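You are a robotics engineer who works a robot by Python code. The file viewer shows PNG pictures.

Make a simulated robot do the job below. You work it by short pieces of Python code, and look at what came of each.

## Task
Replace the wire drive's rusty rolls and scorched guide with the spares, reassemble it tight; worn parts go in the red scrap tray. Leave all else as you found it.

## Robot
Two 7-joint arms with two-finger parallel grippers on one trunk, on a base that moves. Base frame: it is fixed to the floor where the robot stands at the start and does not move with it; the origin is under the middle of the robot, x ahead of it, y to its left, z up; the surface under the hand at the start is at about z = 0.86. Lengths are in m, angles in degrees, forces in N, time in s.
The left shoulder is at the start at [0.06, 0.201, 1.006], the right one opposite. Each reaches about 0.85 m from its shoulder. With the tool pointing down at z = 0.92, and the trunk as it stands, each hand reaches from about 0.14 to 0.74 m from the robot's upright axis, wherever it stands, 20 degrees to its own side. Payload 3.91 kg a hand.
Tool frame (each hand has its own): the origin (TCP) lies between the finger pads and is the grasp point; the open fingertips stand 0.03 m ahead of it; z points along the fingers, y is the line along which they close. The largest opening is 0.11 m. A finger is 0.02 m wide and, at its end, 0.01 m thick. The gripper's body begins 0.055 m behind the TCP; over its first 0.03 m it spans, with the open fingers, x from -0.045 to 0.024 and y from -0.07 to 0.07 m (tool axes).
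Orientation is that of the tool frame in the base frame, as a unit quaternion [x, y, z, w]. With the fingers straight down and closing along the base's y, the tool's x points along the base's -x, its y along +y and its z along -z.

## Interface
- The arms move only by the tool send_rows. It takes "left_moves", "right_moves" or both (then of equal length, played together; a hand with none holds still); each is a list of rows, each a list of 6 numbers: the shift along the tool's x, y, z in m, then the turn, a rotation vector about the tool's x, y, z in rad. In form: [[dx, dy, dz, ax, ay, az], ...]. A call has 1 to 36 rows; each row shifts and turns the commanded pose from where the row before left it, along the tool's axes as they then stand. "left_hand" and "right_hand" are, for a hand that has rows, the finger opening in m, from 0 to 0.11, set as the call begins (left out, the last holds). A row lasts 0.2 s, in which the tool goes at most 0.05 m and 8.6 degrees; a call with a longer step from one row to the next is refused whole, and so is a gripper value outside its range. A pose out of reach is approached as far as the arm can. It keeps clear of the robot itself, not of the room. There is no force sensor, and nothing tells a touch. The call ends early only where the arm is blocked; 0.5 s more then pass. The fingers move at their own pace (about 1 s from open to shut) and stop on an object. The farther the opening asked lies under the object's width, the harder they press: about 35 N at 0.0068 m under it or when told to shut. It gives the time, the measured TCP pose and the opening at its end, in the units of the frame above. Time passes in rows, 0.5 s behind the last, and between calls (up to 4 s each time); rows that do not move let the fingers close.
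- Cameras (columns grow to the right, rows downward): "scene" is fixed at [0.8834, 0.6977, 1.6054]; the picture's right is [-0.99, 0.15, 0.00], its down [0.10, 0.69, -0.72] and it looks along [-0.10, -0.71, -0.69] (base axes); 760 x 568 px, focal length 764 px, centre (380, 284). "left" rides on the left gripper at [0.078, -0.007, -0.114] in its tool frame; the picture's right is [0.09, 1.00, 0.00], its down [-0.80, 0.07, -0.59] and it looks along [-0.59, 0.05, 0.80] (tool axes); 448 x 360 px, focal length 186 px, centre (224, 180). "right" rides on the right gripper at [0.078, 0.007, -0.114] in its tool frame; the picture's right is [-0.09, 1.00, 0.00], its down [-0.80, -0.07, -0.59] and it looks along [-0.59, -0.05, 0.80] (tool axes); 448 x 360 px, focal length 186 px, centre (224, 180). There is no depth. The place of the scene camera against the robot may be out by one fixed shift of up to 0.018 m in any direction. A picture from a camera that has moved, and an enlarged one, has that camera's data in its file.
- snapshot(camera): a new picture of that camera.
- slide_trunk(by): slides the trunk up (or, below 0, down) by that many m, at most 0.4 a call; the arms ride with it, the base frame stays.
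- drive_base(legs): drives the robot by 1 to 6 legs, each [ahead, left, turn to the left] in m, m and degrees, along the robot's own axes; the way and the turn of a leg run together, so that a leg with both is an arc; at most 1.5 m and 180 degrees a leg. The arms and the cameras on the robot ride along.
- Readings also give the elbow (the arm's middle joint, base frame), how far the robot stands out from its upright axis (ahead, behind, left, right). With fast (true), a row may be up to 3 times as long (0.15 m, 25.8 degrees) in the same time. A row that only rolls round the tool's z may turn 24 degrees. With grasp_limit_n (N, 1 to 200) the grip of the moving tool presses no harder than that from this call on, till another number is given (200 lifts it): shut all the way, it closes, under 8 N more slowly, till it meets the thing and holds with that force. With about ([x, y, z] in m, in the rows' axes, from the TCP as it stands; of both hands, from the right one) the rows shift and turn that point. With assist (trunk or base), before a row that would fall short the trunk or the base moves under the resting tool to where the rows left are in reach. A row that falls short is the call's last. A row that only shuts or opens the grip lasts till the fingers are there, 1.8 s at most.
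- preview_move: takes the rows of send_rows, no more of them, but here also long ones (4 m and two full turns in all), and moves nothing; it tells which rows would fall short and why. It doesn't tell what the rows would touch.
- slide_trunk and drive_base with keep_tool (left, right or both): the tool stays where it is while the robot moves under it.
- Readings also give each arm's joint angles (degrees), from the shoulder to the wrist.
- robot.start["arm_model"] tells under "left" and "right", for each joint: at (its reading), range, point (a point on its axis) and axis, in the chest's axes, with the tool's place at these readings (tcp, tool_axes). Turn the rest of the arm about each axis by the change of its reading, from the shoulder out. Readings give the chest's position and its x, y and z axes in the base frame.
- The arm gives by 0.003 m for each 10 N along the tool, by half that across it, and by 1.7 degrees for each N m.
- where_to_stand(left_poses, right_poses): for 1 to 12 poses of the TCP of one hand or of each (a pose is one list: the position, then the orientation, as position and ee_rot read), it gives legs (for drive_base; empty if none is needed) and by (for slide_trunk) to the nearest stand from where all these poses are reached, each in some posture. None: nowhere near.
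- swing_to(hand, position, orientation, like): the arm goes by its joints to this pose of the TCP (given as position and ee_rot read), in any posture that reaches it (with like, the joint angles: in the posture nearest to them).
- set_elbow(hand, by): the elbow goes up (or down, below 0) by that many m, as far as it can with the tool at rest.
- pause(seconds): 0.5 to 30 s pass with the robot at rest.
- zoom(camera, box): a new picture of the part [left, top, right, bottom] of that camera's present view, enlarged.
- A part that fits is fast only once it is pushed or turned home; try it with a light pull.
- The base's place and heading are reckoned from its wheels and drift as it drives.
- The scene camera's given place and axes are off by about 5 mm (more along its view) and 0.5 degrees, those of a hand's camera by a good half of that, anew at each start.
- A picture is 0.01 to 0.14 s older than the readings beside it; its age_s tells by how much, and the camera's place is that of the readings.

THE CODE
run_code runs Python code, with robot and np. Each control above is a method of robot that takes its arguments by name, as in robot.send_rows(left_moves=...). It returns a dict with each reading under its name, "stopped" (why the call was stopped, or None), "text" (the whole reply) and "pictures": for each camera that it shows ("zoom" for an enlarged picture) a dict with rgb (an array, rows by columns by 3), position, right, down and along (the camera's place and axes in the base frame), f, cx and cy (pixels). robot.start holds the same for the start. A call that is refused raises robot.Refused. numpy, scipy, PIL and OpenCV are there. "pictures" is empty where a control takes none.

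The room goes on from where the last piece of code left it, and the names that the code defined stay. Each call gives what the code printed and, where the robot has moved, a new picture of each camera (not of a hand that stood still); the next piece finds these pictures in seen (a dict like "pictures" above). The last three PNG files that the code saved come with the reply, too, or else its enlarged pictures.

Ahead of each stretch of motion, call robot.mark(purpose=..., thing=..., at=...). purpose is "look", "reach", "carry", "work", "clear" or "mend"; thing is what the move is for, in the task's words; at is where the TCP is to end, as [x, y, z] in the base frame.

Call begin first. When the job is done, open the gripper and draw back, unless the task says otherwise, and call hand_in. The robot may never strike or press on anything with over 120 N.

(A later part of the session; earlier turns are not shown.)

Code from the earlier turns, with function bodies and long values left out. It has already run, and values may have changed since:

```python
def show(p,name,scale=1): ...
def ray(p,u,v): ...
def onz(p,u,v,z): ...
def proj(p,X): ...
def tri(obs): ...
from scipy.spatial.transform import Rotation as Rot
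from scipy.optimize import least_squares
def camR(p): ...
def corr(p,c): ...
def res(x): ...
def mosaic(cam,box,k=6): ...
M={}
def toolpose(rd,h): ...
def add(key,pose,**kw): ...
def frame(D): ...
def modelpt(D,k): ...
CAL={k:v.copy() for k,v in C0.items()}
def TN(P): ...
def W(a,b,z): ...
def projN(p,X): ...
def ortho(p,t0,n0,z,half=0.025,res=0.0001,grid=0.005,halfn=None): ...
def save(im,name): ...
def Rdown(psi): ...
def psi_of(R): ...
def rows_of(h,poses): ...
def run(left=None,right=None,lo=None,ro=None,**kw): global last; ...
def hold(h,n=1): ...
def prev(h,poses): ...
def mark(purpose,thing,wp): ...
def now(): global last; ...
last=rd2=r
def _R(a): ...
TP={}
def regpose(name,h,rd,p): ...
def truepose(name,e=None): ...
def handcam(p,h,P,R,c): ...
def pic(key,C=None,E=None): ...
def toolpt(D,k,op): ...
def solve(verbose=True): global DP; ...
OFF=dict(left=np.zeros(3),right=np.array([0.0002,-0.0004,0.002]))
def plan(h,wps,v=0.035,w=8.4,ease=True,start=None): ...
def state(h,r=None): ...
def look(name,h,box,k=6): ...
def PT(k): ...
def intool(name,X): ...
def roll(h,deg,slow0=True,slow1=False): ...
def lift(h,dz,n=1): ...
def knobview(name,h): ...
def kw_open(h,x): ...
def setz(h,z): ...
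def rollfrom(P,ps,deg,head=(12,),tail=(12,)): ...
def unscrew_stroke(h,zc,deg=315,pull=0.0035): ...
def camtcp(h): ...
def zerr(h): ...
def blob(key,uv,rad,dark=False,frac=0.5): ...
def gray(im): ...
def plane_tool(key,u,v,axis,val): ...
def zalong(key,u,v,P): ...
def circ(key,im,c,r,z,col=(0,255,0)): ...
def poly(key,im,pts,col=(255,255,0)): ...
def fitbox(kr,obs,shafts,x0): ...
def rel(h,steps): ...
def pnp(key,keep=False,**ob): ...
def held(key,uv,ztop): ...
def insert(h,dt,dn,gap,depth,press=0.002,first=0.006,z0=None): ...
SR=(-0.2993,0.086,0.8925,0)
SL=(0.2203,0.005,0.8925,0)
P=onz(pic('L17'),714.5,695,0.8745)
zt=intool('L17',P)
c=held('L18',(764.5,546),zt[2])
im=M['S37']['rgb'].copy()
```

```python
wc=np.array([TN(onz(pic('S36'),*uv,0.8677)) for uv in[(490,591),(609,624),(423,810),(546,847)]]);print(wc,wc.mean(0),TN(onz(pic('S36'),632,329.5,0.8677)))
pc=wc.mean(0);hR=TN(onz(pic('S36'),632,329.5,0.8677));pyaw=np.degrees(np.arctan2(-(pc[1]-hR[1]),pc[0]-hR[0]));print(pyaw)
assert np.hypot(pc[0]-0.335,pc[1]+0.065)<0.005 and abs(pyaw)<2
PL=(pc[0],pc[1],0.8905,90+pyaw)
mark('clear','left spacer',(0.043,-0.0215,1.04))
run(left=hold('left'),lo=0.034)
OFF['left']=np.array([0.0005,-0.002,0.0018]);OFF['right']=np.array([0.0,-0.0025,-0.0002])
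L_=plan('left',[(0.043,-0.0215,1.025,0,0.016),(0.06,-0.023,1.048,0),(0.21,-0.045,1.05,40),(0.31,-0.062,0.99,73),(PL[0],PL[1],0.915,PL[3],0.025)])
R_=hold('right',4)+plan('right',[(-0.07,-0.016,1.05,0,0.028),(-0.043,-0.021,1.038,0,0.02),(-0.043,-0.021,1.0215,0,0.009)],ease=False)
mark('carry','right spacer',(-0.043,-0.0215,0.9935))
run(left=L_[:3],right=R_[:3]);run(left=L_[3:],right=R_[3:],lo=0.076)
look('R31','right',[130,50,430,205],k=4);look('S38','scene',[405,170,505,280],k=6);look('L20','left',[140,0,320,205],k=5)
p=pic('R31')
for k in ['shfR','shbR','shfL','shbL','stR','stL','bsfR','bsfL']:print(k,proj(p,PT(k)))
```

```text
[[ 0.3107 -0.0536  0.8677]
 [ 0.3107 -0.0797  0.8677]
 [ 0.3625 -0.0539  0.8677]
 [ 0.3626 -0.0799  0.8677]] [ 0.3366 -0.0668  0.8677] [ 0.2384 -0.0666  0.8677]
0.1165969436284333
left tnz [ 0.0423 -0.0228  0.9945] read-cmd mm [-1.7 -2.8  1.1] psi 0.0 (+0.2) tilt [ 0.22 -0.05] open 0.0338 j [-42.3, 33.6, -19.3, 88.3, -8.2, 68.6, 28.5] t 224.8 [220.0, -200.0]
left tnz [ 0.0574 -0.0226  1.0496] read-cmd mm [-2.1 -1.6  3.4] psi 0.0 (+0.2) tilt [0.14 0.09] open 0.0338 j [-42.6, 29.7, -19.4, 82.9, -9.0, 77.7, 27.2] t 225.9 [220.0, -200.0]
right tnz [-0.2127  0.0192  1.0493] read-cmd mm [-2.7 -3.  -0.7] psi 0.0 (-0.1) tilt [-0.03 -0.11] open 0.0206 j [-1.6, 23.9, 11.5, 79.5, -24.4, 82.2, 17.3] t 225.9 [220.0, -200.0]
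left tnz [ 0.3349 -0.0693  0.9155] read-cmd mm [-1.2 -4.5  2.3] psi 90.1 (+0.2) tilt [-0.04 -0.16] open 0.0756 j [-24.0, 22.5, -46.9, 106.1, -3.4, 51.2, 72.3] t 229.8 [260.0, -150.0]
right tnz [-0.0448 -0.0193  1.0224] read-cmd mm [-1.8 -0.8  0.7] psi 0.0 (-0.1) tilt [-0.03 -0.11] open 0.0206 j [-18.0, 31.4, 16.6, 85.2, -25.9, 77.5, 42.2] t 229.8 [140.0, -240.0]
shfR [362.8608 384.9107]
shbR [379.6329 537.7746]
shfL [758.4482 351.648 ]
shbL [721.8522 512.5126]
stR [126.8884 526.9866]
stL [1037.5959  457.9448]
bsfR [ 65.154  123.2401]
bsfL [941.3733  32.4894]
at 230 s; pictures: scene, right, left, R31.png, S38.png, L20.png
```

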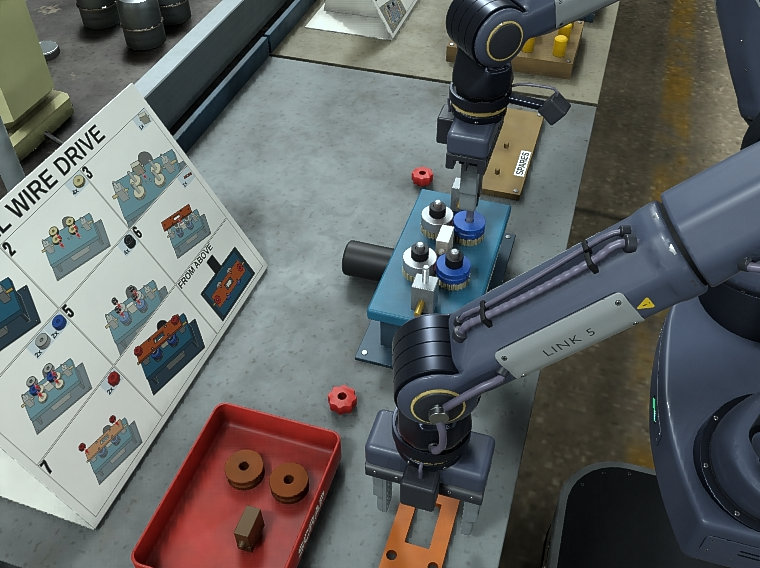

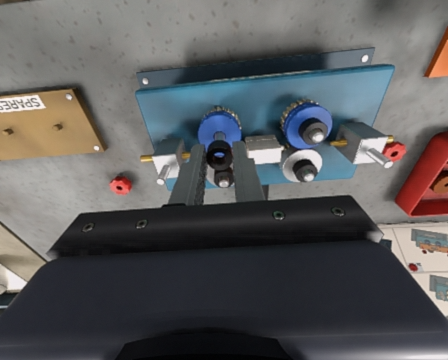

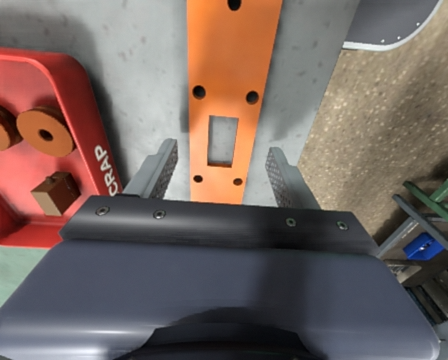

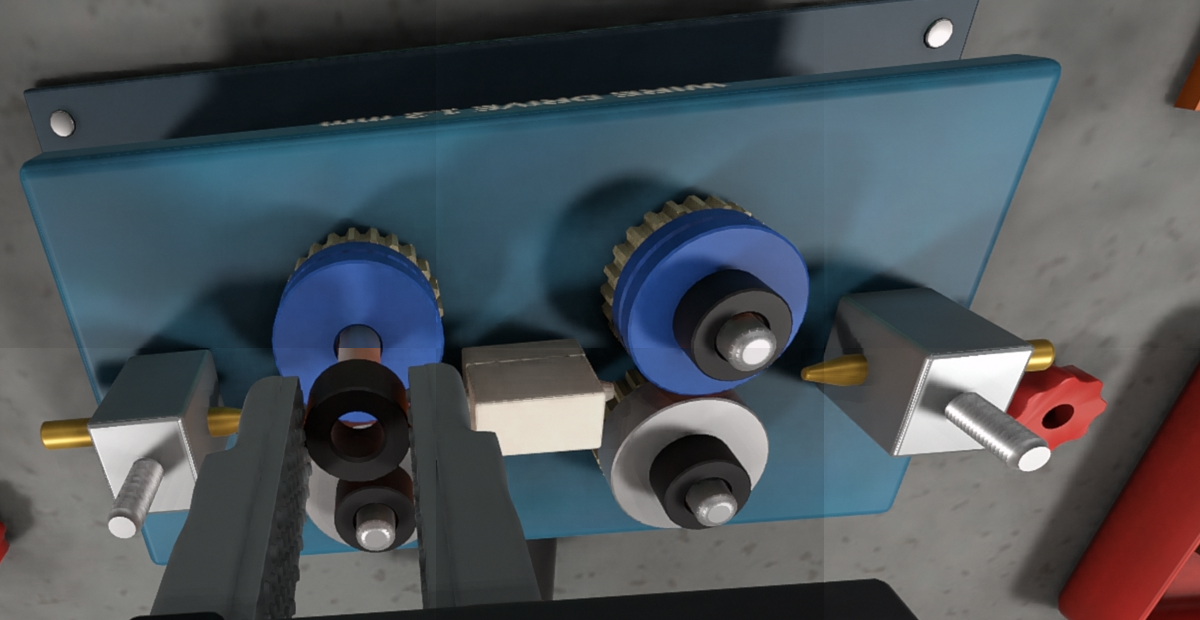

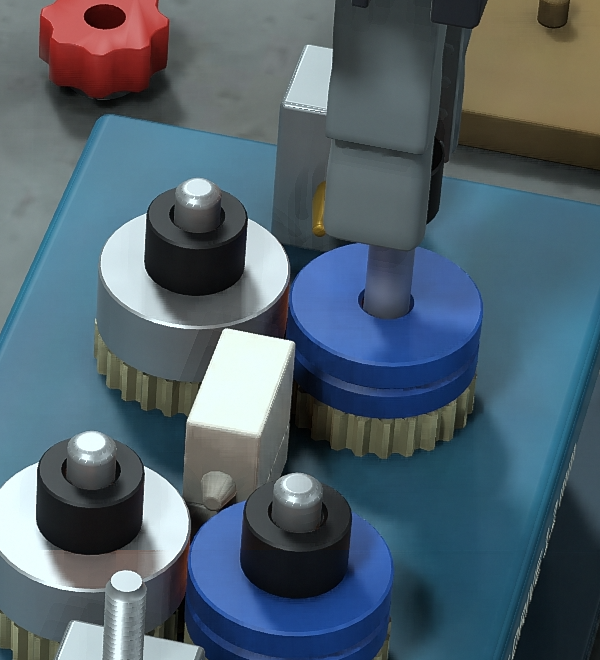

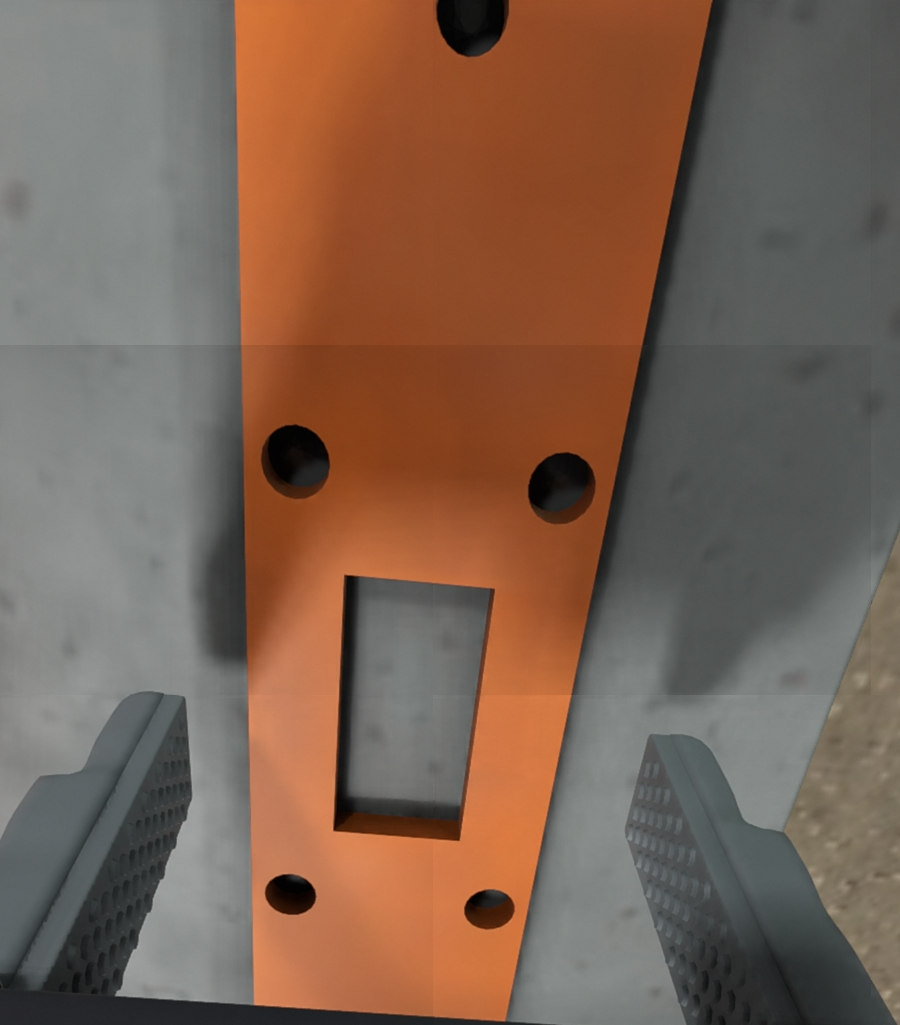

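```python
d=pnp('R31',shbR=(376.5,536),shfL=(757,351),shbL=(718.5,511),stR=(122,526),stL=(1034.5,458),bsfR=(62.5,123.5),bsfL=(938,33))
c=held('R31',(357,437),0.0187)
im=M['S38']['rgb'].copy();circ('S38',im,c,0.011,c[2]-0.0005);circ('S38',im,c,0.011,c[2]-0.0145,(255,255,0));save(im[80:340,290:510].repeat(2,0).repeat(2,1),'o.png')
PLM=dict(hbR=(-0.043,0.0215),hfR=(-0.043,-0.0215),hbL=(0.043,0.0215),hfL=(0.043,-0.0215),wbR=(-0.026,0.013),wfR=(-0.026,-0.013),wbL=(0.026,0.013),wfL=(0.026,-0.013),sR=(-0.098,0))
def platefit(key,z0,**ob):
    "plate top centre and turn in the tool frame (left hand, psi 90: tool x = -t, y = -n)"
    q=handcam(M[key],'left',np.zeros(3),Rot.identity(),CAL['left'])
    def rs(x):
        R=Rot.from_rotvec(x[3:]);return np.r_[np.ravel([(proj(q,x[:3]+R.apply([-PLM[k][0],-PLM[k][1],0]))-v)/1.2 for k,v in ob.items()]),x[3:5]/0.01]
    s=least_squares(rs,[0,0,z0,0,0,0],x_scale=0.001);print(key,s.fun.round(1),'\n centre',s.x[:3],'turn deg',np.degrees(s.x[3:]).round(2));return s.x
x7=platefit('L8',0.022,hbR=(236.5,499),hfR=(544.5,528),hbL=(234.5,971),wfR=(466,642),wbR=(293.5,627),wfL=(424,914),wbL=(282,904))
x=platefit('L20',0.047,hbR=(295.5,461.5),hfR=(561.5,488),hbL=(290.5,894),hfL=(489.5,909),wfR=(494.5,589),wbR=(344.5,575),wfL=(460,840),wbL=(334,830))
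```

```text
R31 res [ 0.1  1.  -1.5 -0.1  0.4  0.8  1.   0.2 -0.1 -0.6  0.1 -0.8  0.7 -0.6
  0.5  0.3  0.4  0.7  0.6 -0. ] 
 true [-0.0434 -0.0196  1.0223] psi -0.04 tilt [ 0.03 -0.13] true-cmd mm [-0.37 -1.14  0.63]
in tool [0.0005 0.     0.0187] top centre [-0.0433 -0.0202  1.0036]
L8 [-0.2  0.7  0.3  0.8  0.3  0.1  0.3 -0.9 -0.3 -1.  -0.2  0.2 -0.1  0.
  0.1  0. ] 
 centre [0.0004 0.     0.0224] turn deg [0.04 0.03 0.04]
L20 [ 0.   0.5  0.   0.4  0.4 -0.1  0.1 -0.1  0.4 -0.6 -0.2 -0.7 -0.2  0.3
 -0.5  0.3 -0.   0.1] 
 centre [-0.0002 -0.0016  0.048 ] turn deg [-0.02  0.07  0.18]
at 230 s; pictures: o.png
```

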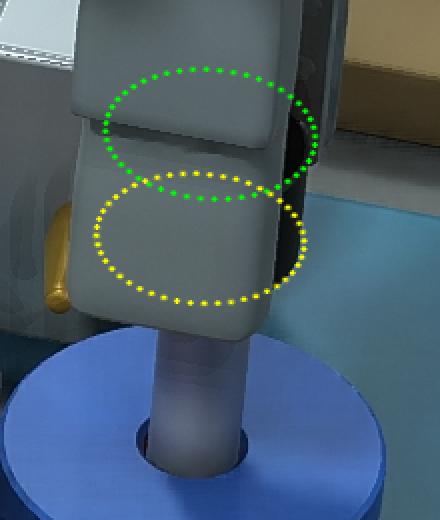

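```python
dt,dn,gap=0.0003,-0.0013,0.0065
run(right=rel('right',[(dt,dn,-0.0026),(dt,dn,-0.0052),(dt,dn,-0.0075),(dt,dn,-0.01),(dt,dn,-0.0125)]),left=rel('left',[(0.0001,0.0008,-0.008),(0.0002,0.0016,-0.015),(0.0002,0.0016,-0.021),(0.0002,0.0016,-0.0247)]))
e=zerr('right')-0.0005;print(e)
if e<0.003:
    run(right=rel('right',[(0,0,-0.007),(0,0,-0.0135),(0,0,-0.0156),(0,0,-0.0166)]),left=hold('left'),lo=0.0);print(zerr('right'))
look('S39','scene',[405,170,505,280],k=6);look('R32','right',[150,90,300,205],k=5);look('L21','left',[150,0,310,205],k=5);
```

```text
left tnz [ 0.3356 -0.0666  0.8903] read-cmd mm [-0.8 -3.4  1.8] psi 90.1 (+0.2) tilt [-0.04 -0.16] open 0.0756 j [-20.8, 25.7, -45.2, 107.1, -1.1, 46.9, 70.3] t 231.2 [270.0, -150.0]
right tnz [-0.0424 -0.0227  1.0091] read-cmd mm [ 0.3 -2.9 -0.1] psi 0.0 (-0.1) tilt [-0.03 -0.11] open 0.0206 j [-17.8, 31.7, 16.3, 87.1, -26.2, 75.3, 42.7] t 231.2 [200.0, -240.0]
-0.00029789182425116146
left tnz [ 0.3353 -0.0677  0.8897] read-cmd mm [-1.1 -4.5  1.2] psi 90.1 (+0.2) tilt [ 0.02 -0.26] open 0.0592 j [-20.9, 25.8, -45.3, 107.1, -1.2, 47.0, 70.4] t 232.6 [270.0, -150.0]
right tnz [-0.0424 -0.0217  0.9969] read-cmd mm [ 0.3 -1.9  4.3] psi 0.0 (-0.1) tilt [-0.03 -0.11] open 0.0206 j [-17.4, 32.6, 15.9, 88.6, -26.7, 73.0, 43.1] t 232.6 [200.0, -240.0]
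0.003192505056230588
at 233 s; pictures: scene, right, left, S39.png, R32.png, L21.png
```

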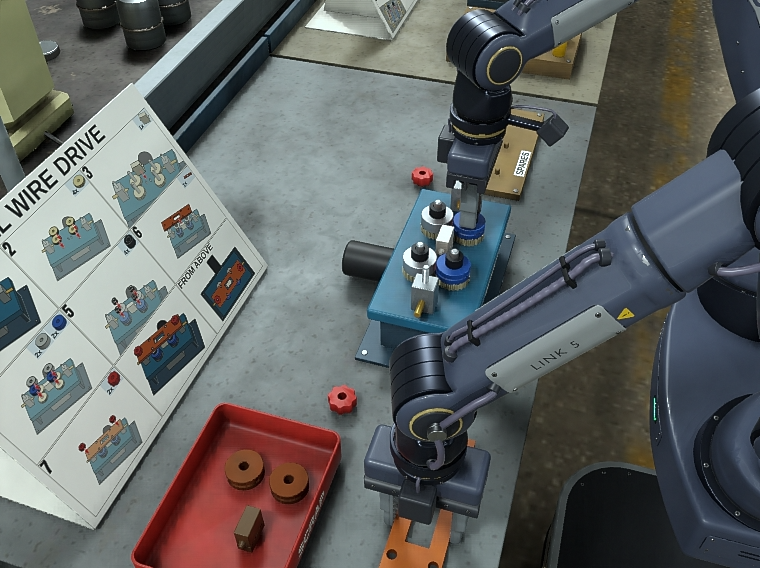

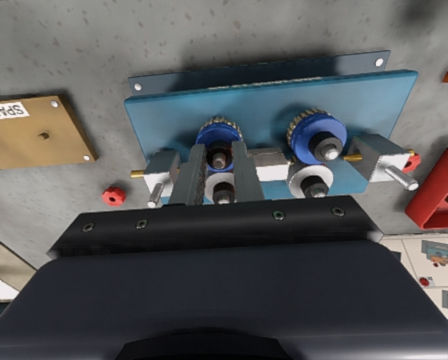

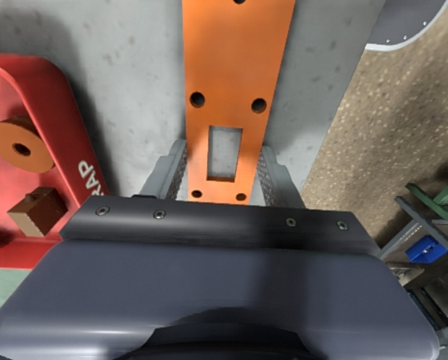

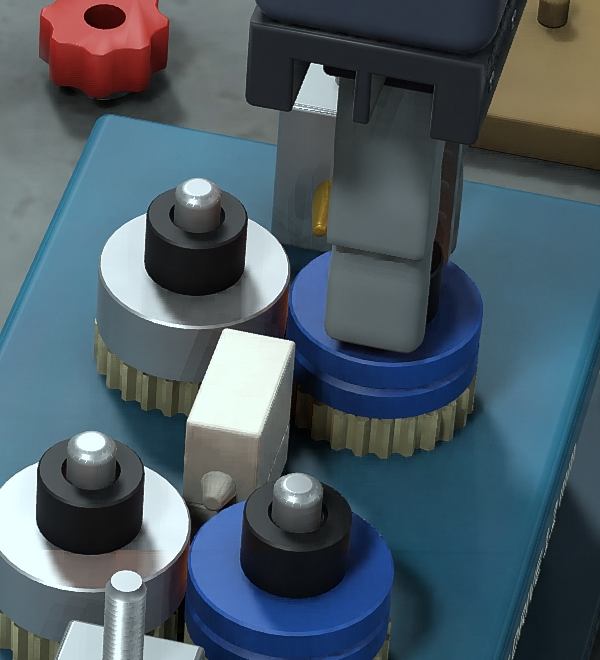

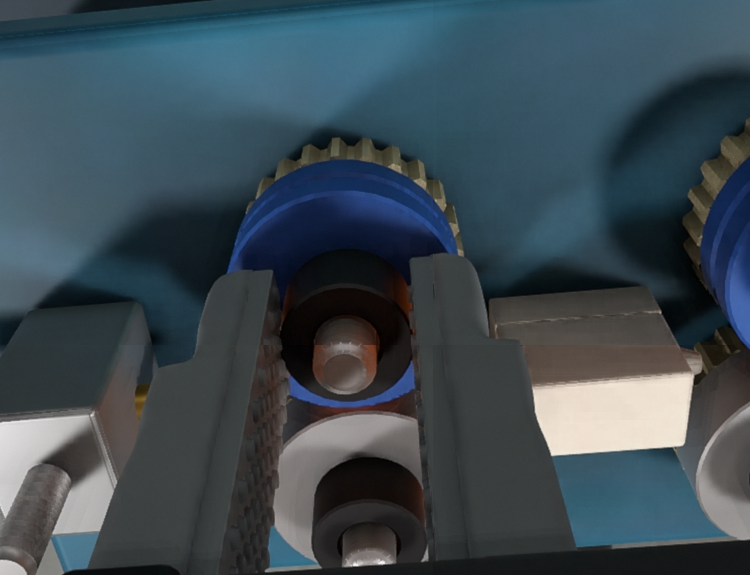

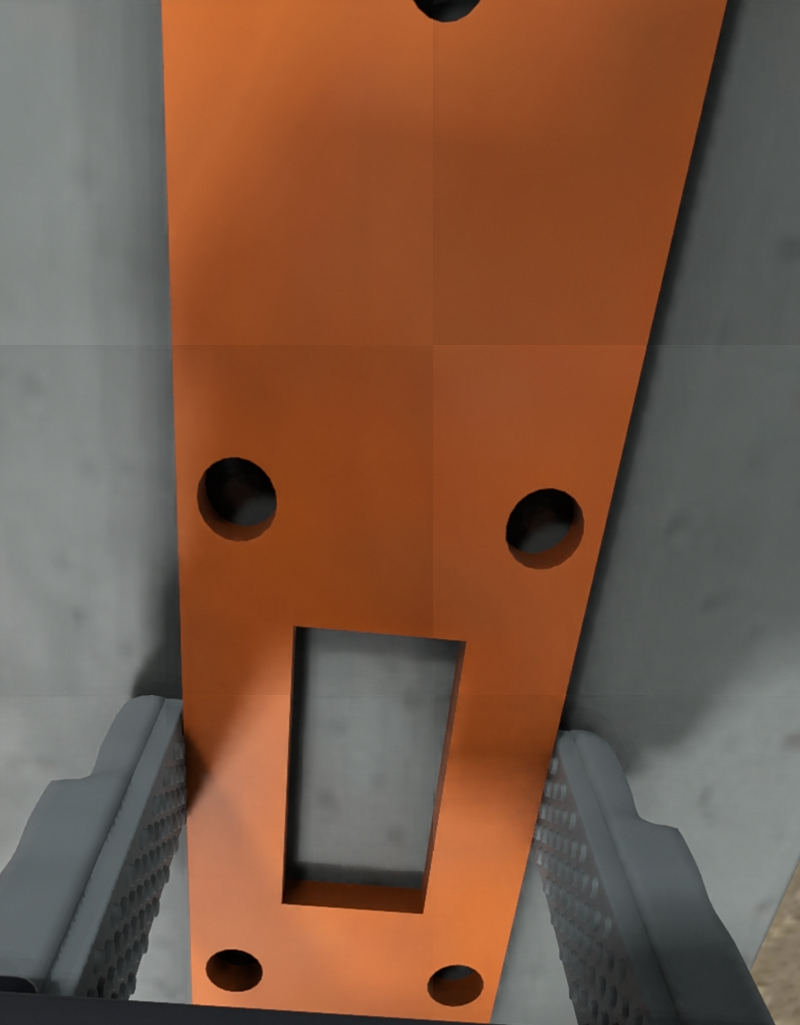

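```python
x=platefit('L21',0.022,hbR=(237,498.5),hfR=(544.5,528.5),hbL=(234,970),hfL=(455.5,985.5),wfR=(466,642),wbR=(294,626),wfL=(423.5,913.5),wbL=(282,903))
mark('clear','right spacer',(-0.21,0.0,1.05))
run(right=hold('right'),ro=0.034)
OFF['left']=np.array([-0.001,-0.002,0.0018])
R_=plan('right',[(-0.043,-0.0215,1.025,0,0.016),(-0.06,-0.02,1.048,0),(-0.215,0.0,1.05,25)])
L_=plan('left',[(PL[0],PL[1],0.92,90,0.012),(0.33,-0.063,1.0,90),(0.27,-0.052,1.053,90),(0.03,-0.003,1.053,90),(0.0004,0,1.048,90,0.016),(0.0004,0,1.036,90,0.006)],ease=False)
mark('carry','plate',(0.0004,0,1.006))
run(left=L_,right=R_)
look('S40','scene',[385,150,505,310],k=6);look('R33','right',[250,60,448,205],k=6);look('L22','left',[130,0,330,205],k=5)
p=pic('R33')
for k in ['shfR','stR','bsfR','bsbR']:print(k,proj(p,PT(k)))
```

```text
L21 [-0.   0.8  0.3  0.6  0.3  0.   0.1  0.1  0.3 -1.  -0.4 -0.7 -0.3  0.1
 -0.3  0.1 -0.   0.1] 
 centre [0.0003 0.     0.0227] turn deg [-0.01  0.04  0.17]
right tnz [-0.0424 -0.0229  0.9917] read-cmd mm [ 0.3 -3.1 -0.9] psi 0.0 (-0.1) tilt [-0.16 -0.2 ] open 0.0338 j [-17.4, 32.7, 15.8, 88.8, -26.8, 72.7, 43.2] t 233.4 [200.0, -240.0]
left tnz [0.0006 0.0014 1.0354] read-cmd mm [-0.8 -0.6  1.2] psi 90.0 (+0.3) tilt [ 0.41 -0.01] open 0.0592 j [-53.4, 41.8, -34.7, 74.0, 3.8, 78.3, 113.2] t 238.5 [320.0, -90.0]
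right tnz [-0.218  -0.0003  1.0488] read-cmd mm [-3.  -2.8 -1.4] psi 25.0 (+0.0) tilt [0.26 0.  ] open 0.0338 j [2.1, 20.6, 15.6, 84.1, -25.1, 81.4, -6.9] t 238.5 [190.0, -180.0]
shfR [718.9629 651.1255]
stR [447.5047 711.7115]
bsfR [244.489  125.0069]
bsbR [  9.2543 583.4713]
at 238 s; pictures: scene, right, left, S40.png, R33.png, L22.png
```

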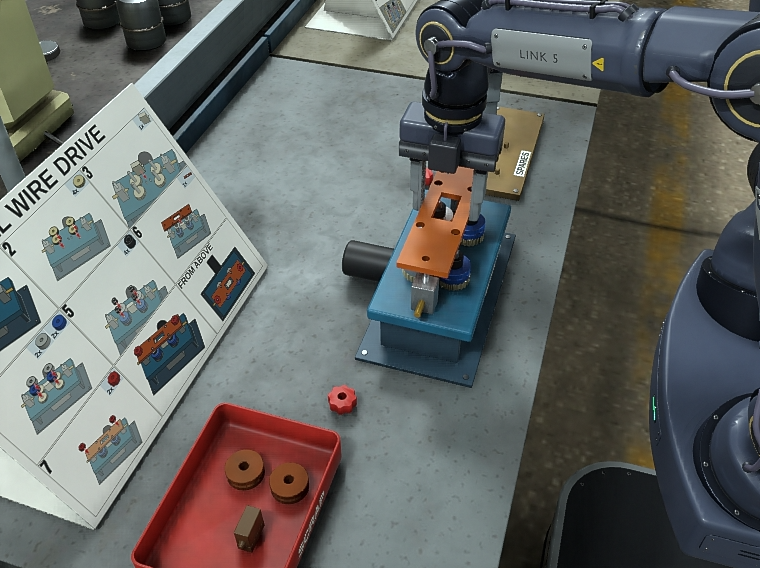

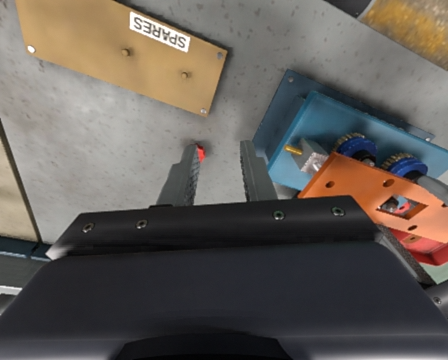

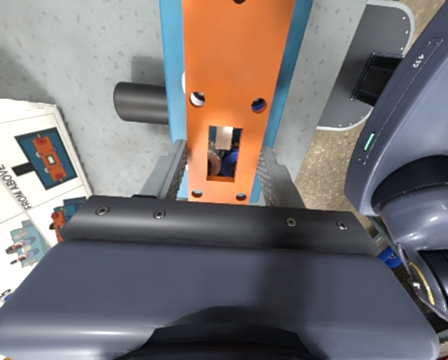

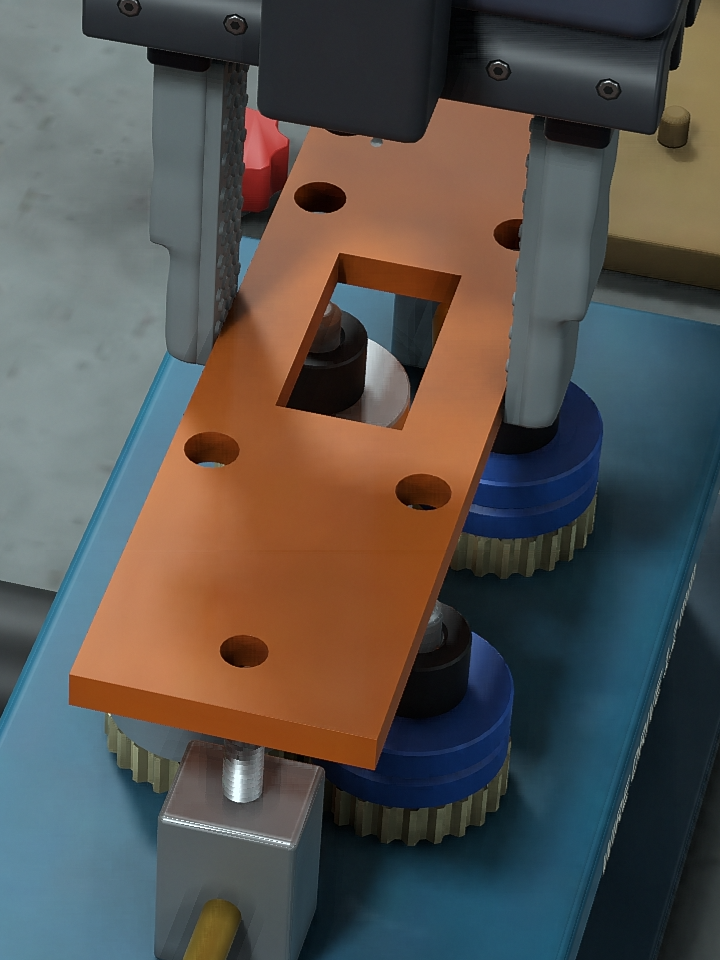

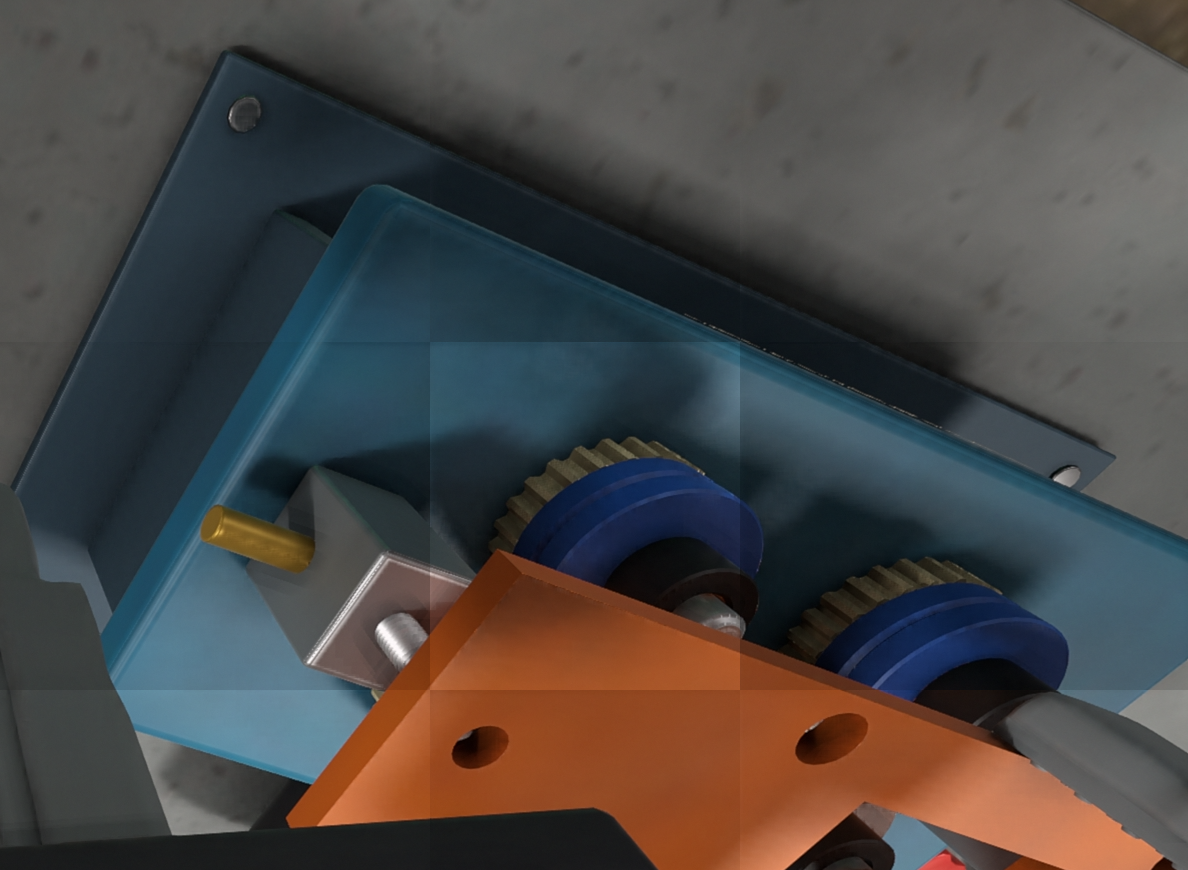

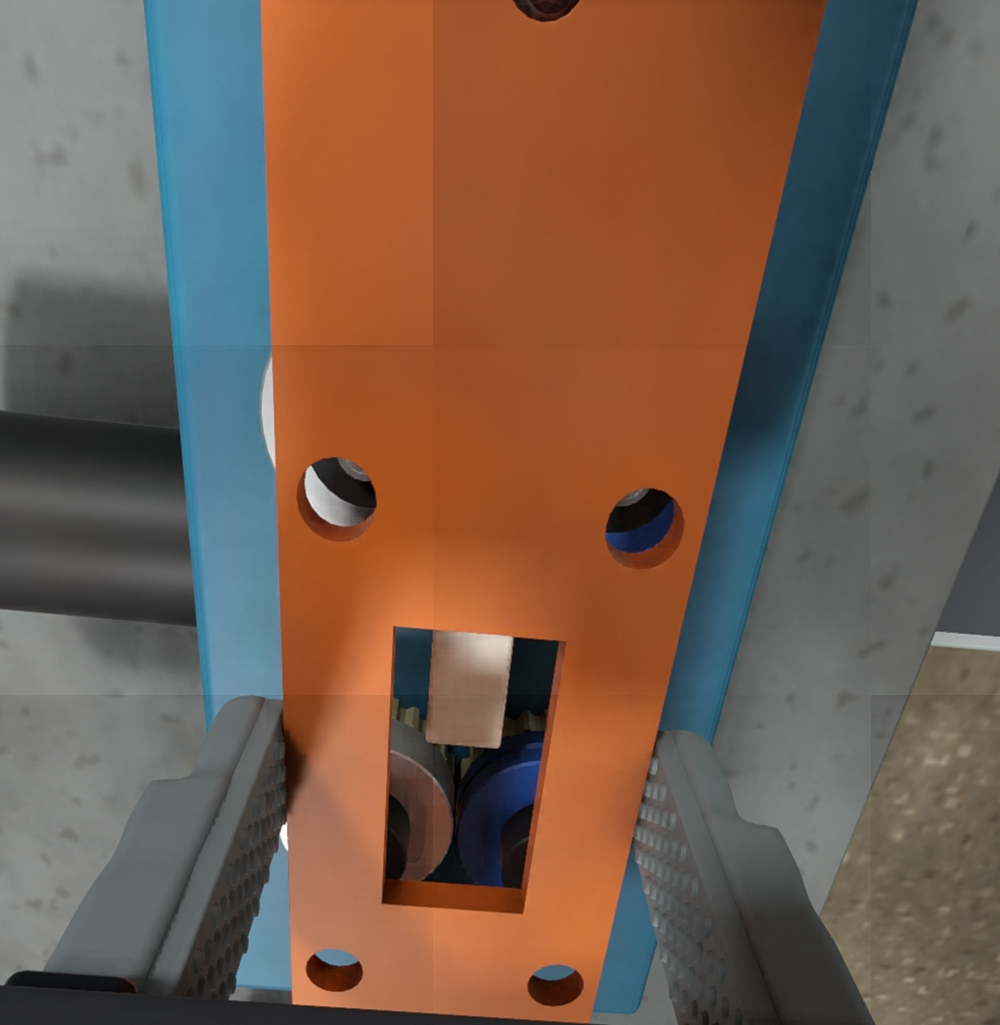

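```python
look('R33s','right',[10,20,240,130],k=4);M['R33s']['pose']='R33'
p=pic('R33s');SS={k:blob('R33s',proj(p,PT(k)),22) for k in('ssfL','ssbL','ssbR')};print(SS,{k:proj(p,PT(k)) for k in SS})
PLM.update(sL=(0.098,0),cfL=(0.114,-0.0297),cbL=(0.114,0.0297),cfR=(-0.114,-0.0297))
def plateworld(obs,fix,pose):
    def pt(x,k):
        v=Rot.from_rotvec(x[3:]).apply([PLM[k][1],PLM[k][0],0]);return W(x[0]+v[1],x[1]+v[0],x[2]+v[2])
    def rs(y):
        e,x=y[:6],y[6:];Q={key:pic(key,E={pose:e}) for key in{o[0] for o in obs+fix}};r=[]
        for key,k,u,v in obs:r+=list((proj(Q[key],pt(x,k))-[u,v])/1.3)
        for key,k,u,v,sg in fix:r+=list((proj(Q[key],PT(k))-[u,v])/sg)
        return np.r_[r,e[:3]/0.0012,e[3:]/0.0008,x[3:5]/0.01]
    s=least_squares(rs,np.r_[np.zeros(6),0,0,1.013,0,0,0],x_scale=0.001);x=s.x[6:];TP[pose]=s.x[:6]
    print(s.fun.round(1));print('centre',x[:3],'rot',np.degrees(x[3:]).round(2),'holes',TN(pt(x,'sL')),TN(pt(x,'sR')));return x
x=plateworld([('S40','sL',244,651),('S40','hbL',211.5,449.5),('S40','hfL',423.5,492),('S40','hbR',320,197),('S40','wbR',339.5,253),('S40','wfR',461.5,275),('S40','wbL',276,405.5),('S40','wfL',402,430),('S40','cbL',69,675),('S40','cfL',378,739),
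 ('R33','sR',480,747),('R33','hfR',831.5,738),('R33','cfR',522,571),('R33','wfR',864,802)],[('R33','bsfR',244.5,114,1.2),('R33','bsfL',1066,478,3)]+[('R33s',k,*v,1.5) for k,v in SS.items()],'R33')
```

```text
{'ssfL': (np.float64(836.7203856749311), np.float64(145.21625344352617)), 'ssbL': (np.float64(773.4618055555555), np.float64(364.7048611111111)), 'ssbR': (np.float64(84.16365688487585), np.float64(116.60835214446952))} {'ssfL': array([838.3576, 150.6563]), 'ssbL': array([773.9059, 370.6472]), 'ssbR': array([ 87.4735, 124.6806])}
[ 0.2  0.   0.5  0.1 -0.  -0.3  0.7  0.7  0.4 -0.3  0.4  0.4 -0.2 -0.1
 -0.   0.1  0.4 -0.6 -1.2  0.2 -0.  -0.2 -0.1  0.4 -0.2  1.3  0.3 -1.1
  0.1  0.6 -0.2  0.   0.5 -1.5 -0.3  0.   0.   0.4  0.1 -0.  -0.3  2.5
 -0.   0.7  0.3 -0.2]
centre [0.0003 0.0008 1.0124] rot [ 0.2  -0.09  0.02] holes [0.0983 0.0008 1.0127] [-0.0977  0.0008  1.012 ]
at 238 s; pictures: R33s.png
```

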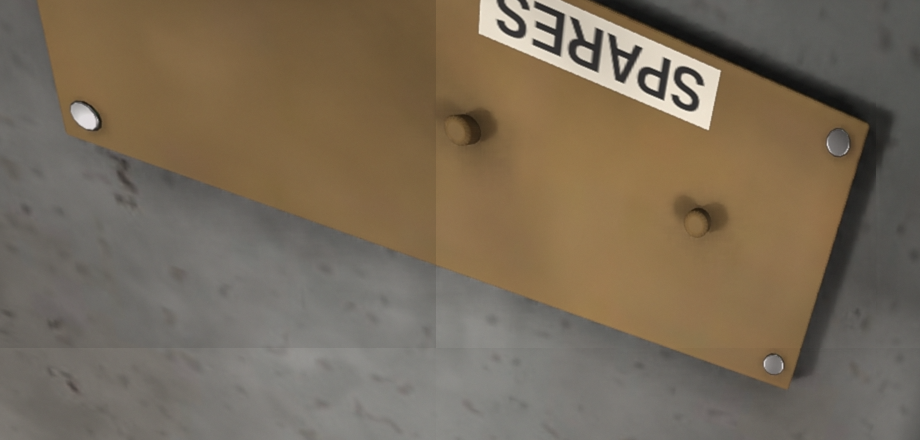

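```python
z0=zerr('left');print(z0)
run(left=rel('left',[(-0.0003,-0.0008,-0.002),(-0.0003,-0.0008,-0.004),(-0.0003,-0.0008,-0.006),(-0.0003,-0.0008,-0.0085),(-0.0003,-0.0008,-0.0115)]))
e=zerr('left')-0.001;print(e)
if e<0.003:
    run(left=rel('left',[(0,0,-0.005),(0,0,-0.009),(0,0,-0.012),(0,0,-0.015),(0,0,-0.0173),(0,0,-0.0195)]));print(zerr('left'))
look('S41','scene',[390,150,500,310],k=6);look('L23','left',[150,0,310,200],k=5)
save(np.hstack([M['S13']['rgb'],M['S41']['rgb']]),'o.png')
```

```text
0.0010256443824021577
left tnz [ 0.0006 -0.0009  1.0225] read-cmd mm [-0.5 -2.1 -0.2] psi 90.0 (+0.3) tilt [0.26 0.02] open 0.0592 j [-53.3, 42.1, -34.5, 75.8, 3.9, 76.3, 113.2] t 239.9 [320.0, -90.0]
7.059246801766148e-05
left tnz [-0.0017  0.0003  1.0067] read-cmd mm [-2.8 -0.9  3.5] psi 90.0 (+0.3) tilt [0.19 0.12] open 0.0592 j [-52.8, 42.9, -34.2, 77.8, 4.4, 73.3, 112.9] t 241.3 [320.0, -90.0]
0.0037666534060407653
at 241 s; pictures: scene, left, S41.png, L23.png, o.png
```

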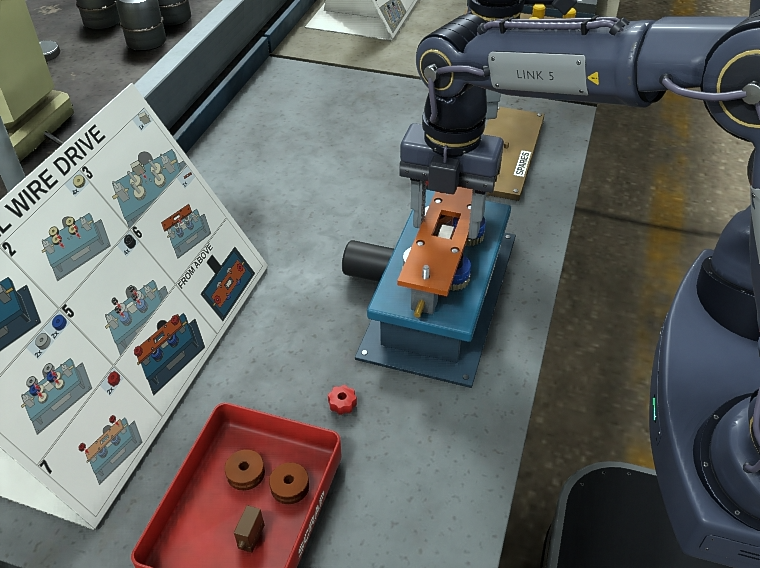

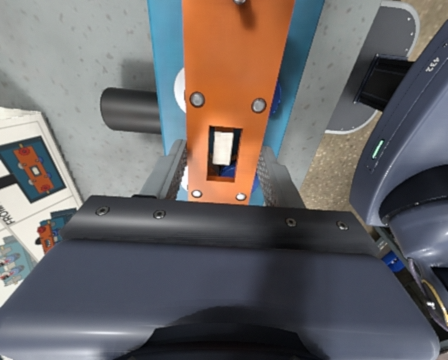

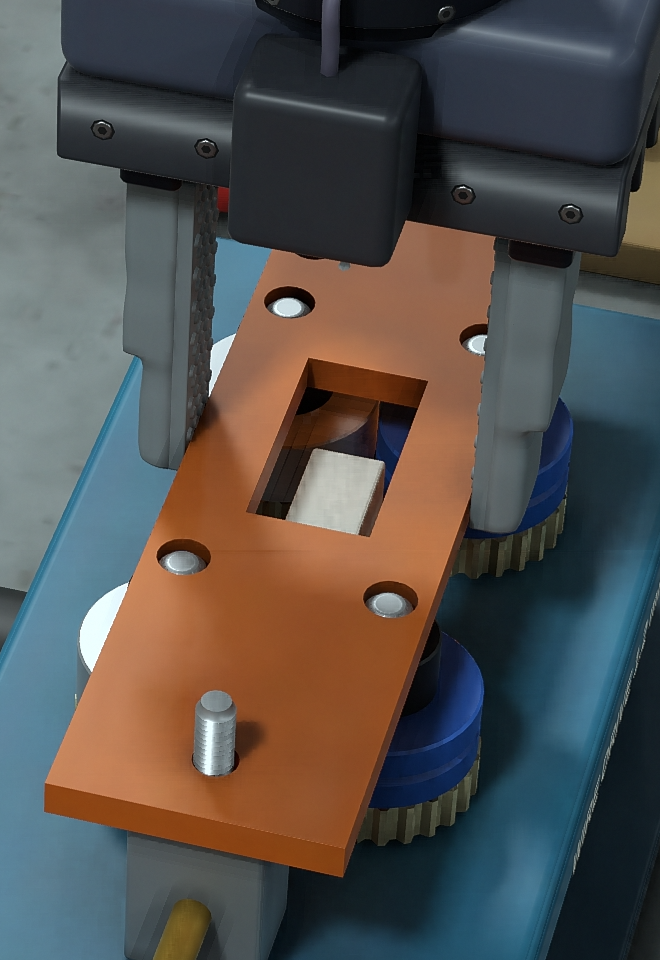

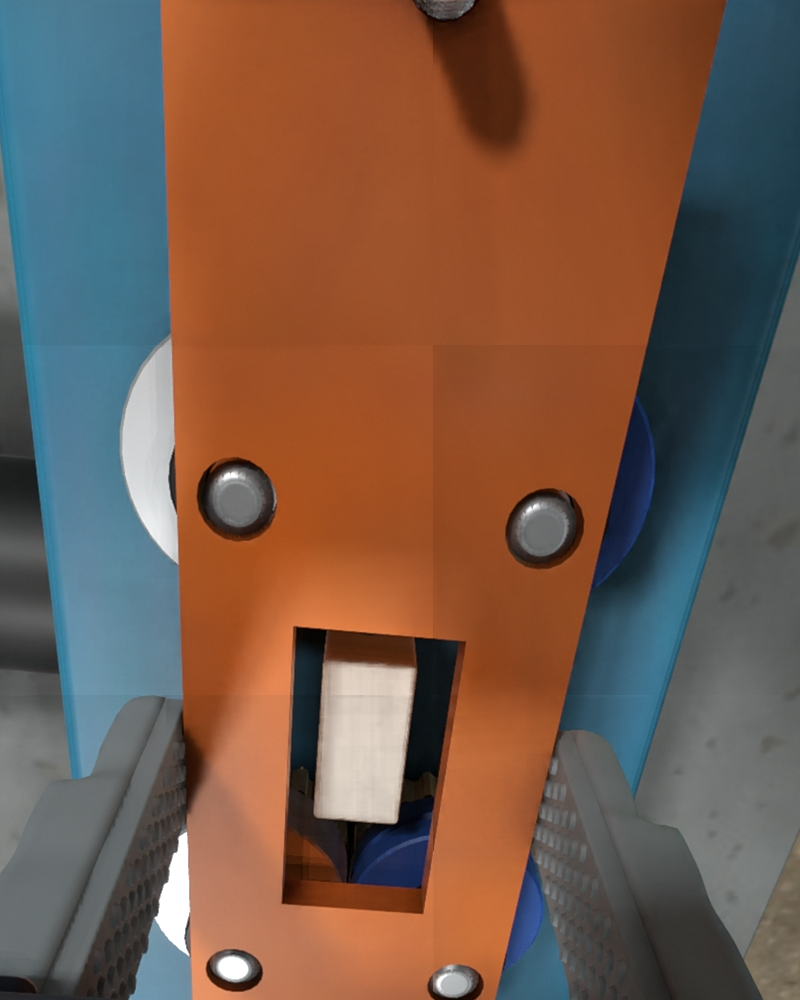

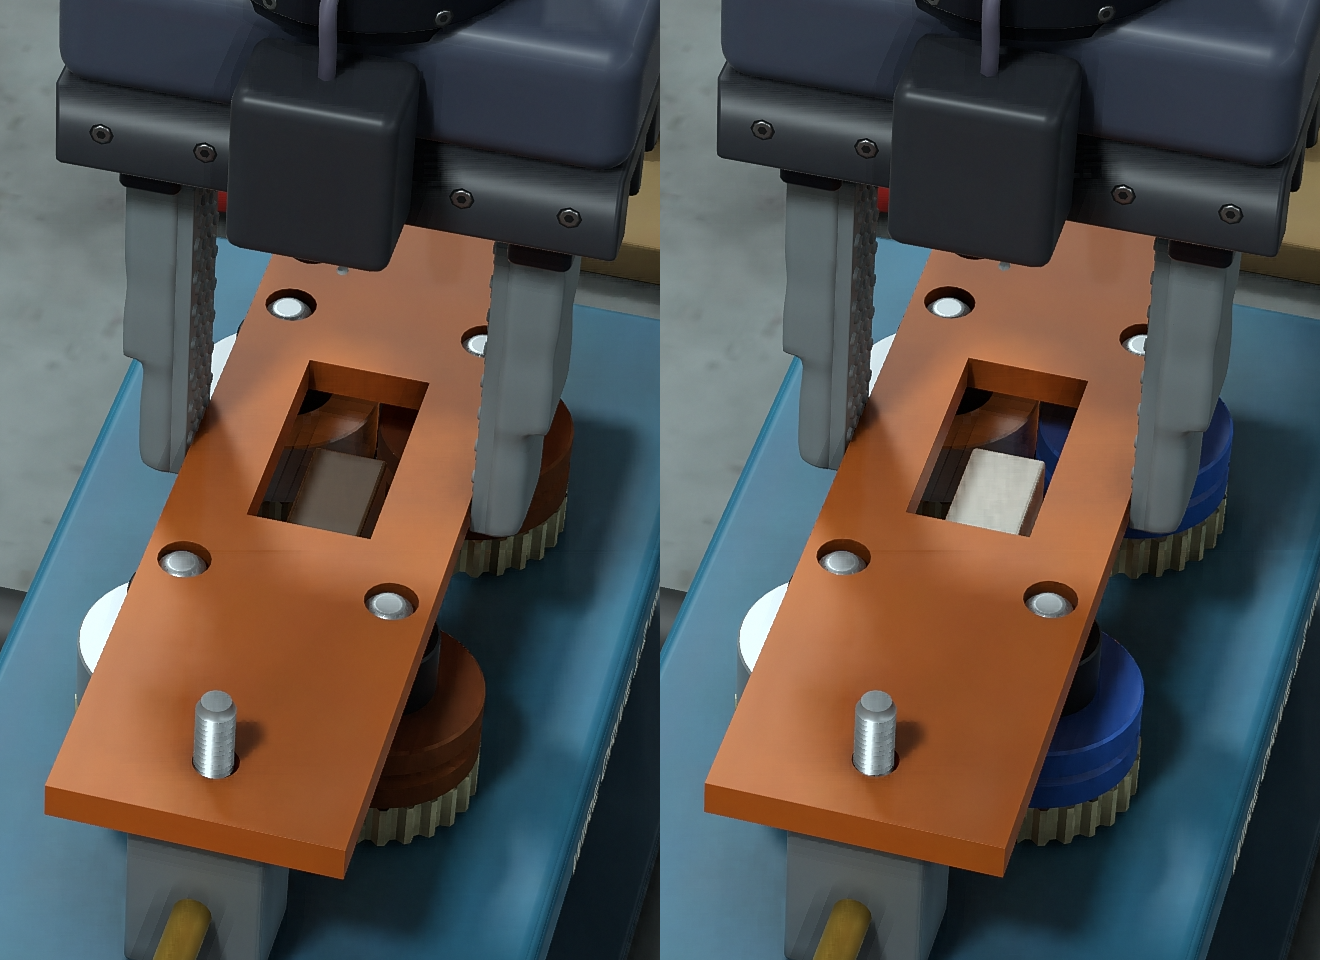

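```python
look('S42','scene',[315,375,370,425],k=6)
save(np.hstack([ortho(pic('S42'),0.215,0.065,0.8801,0.02),ortho(pic('R29'),-0.2315,0.0905,0.8801,0.02)]).repeat(2,0).repeat(2,1),'o.png')
```

```text
at 241 s; pictures: S42.png, o.png
```

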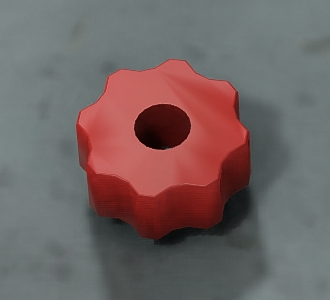

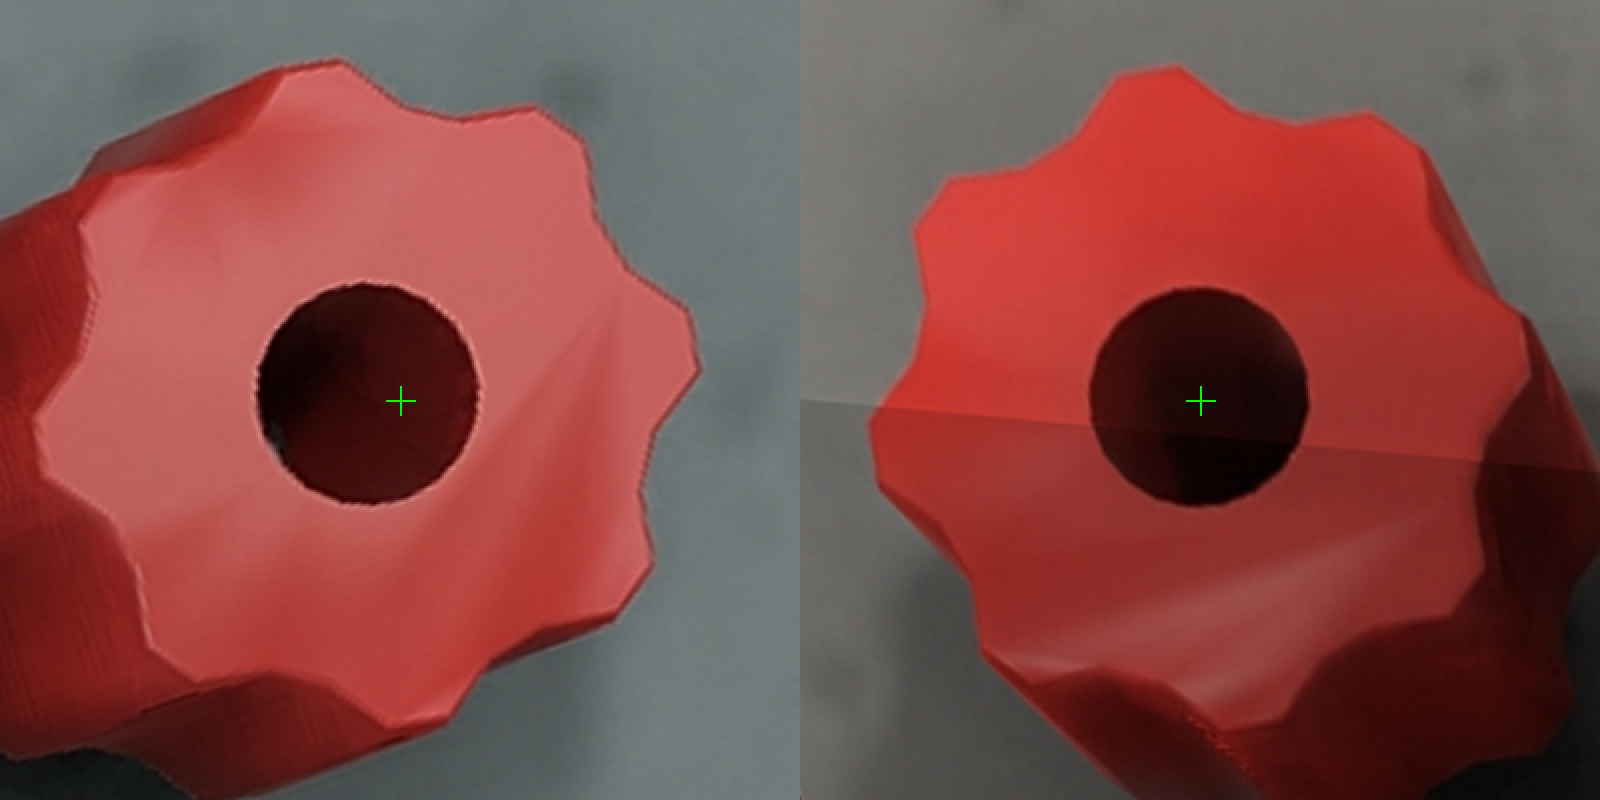

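```python
mark('clear','plate',(0,0,1.045))
run(left=hold('left'),lo=0.074)
KL=(0.2163,0.0653,0.8945,119);KR=(-0.2314,0.0905,0.8945,119)
OFF['left']=np.array([0.0,-0.002,0.0015]);OFF['right']=np.array([-0.001,-0.0022,-0.0005])
L_=plan('left',[(0,0,1.03,90,0.013),(0.02,0.005,1.05,90),(0.16,0.05,1.05,108),(0.208,0.063,1.0,116),(KL[0],KL[1],0.95,KL[3]),(KL[0],KL[1],0.92,KL[3],0.02),KL+(0.009,)],ease=False)
R_=plan('right',[(-0.228,0.075,0.99,92),(KR[0],KR[1],0.93,KR[3]),KR+(0.012,)],ease=False)
mark('reach','knobs',KL)
run(left=L_[:3],right=R_[:3]);run(left=L_[3:],right=R_[3:],lo=0.048,ro=0.048)
look('L24','left',[150,60,310,205],k=5);look('R34','right',[150,100,340,205],k=5)
```

```text
left tnz [-0.0003 -0.002   1.0052] read-cmd mm [-1.4 -3.2  2. ] psi 90.0 (+0.3) tilt [0.1  0.06] open 0.0741 j [-52.7, 42.9, -34.2, 78.3, 4.4, 72.9, 112.8] t 242.1 [320.0, -90.0]
left tnz [0.0198 0.0068 1.0479] read-cmd mm [-0.2 -0.2 -0.6] psi 90.0 (+0.3) tilt [0.1  0.06] open 0.0741 j [-52.0, 39.9, -35.1, 73.4, 3.1, 80.0, 111.3] t 243.3 [310.0, -90.0]
right tnz [-0.2189  0.0268  1.0269] read-cmd mm [ 0.6 -3.8 -0.9] psi 50.1 (-0.2) tilt [ 0.09 -0.07] open 0.0338 j [5.1, 26.3, 18.5, 80.3, -28.0, 80.3, -31.5] t 243.3 [220.0, -150.0]
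left tnz [0.216  0.065  0.8949] read-cmd mm [-0.3 -2.3  1.9] psi 119.0 (+0.3) tilt [ 0.18 -0.18] open 0.0482 j [-27.4, 46.4, -40.7, 82.1, 9.4, 58.5, 111.0] t 247.4 [320.0, -90.0]
right tnz [-0.2317  0.0899  0.8972] read-cmd mm [-1.3 -2.8  2.2] psi 119.0 (-0.2) tilt [-0.14  0.07] open 0.0479 j [15.7, 44.9, 27.2, 76.1, -42.0, 70.0, -96.4] t 247.4 [330.0, -80.0]
at 247 s; pictures: scene, right, left, L24.png, R34.png
```

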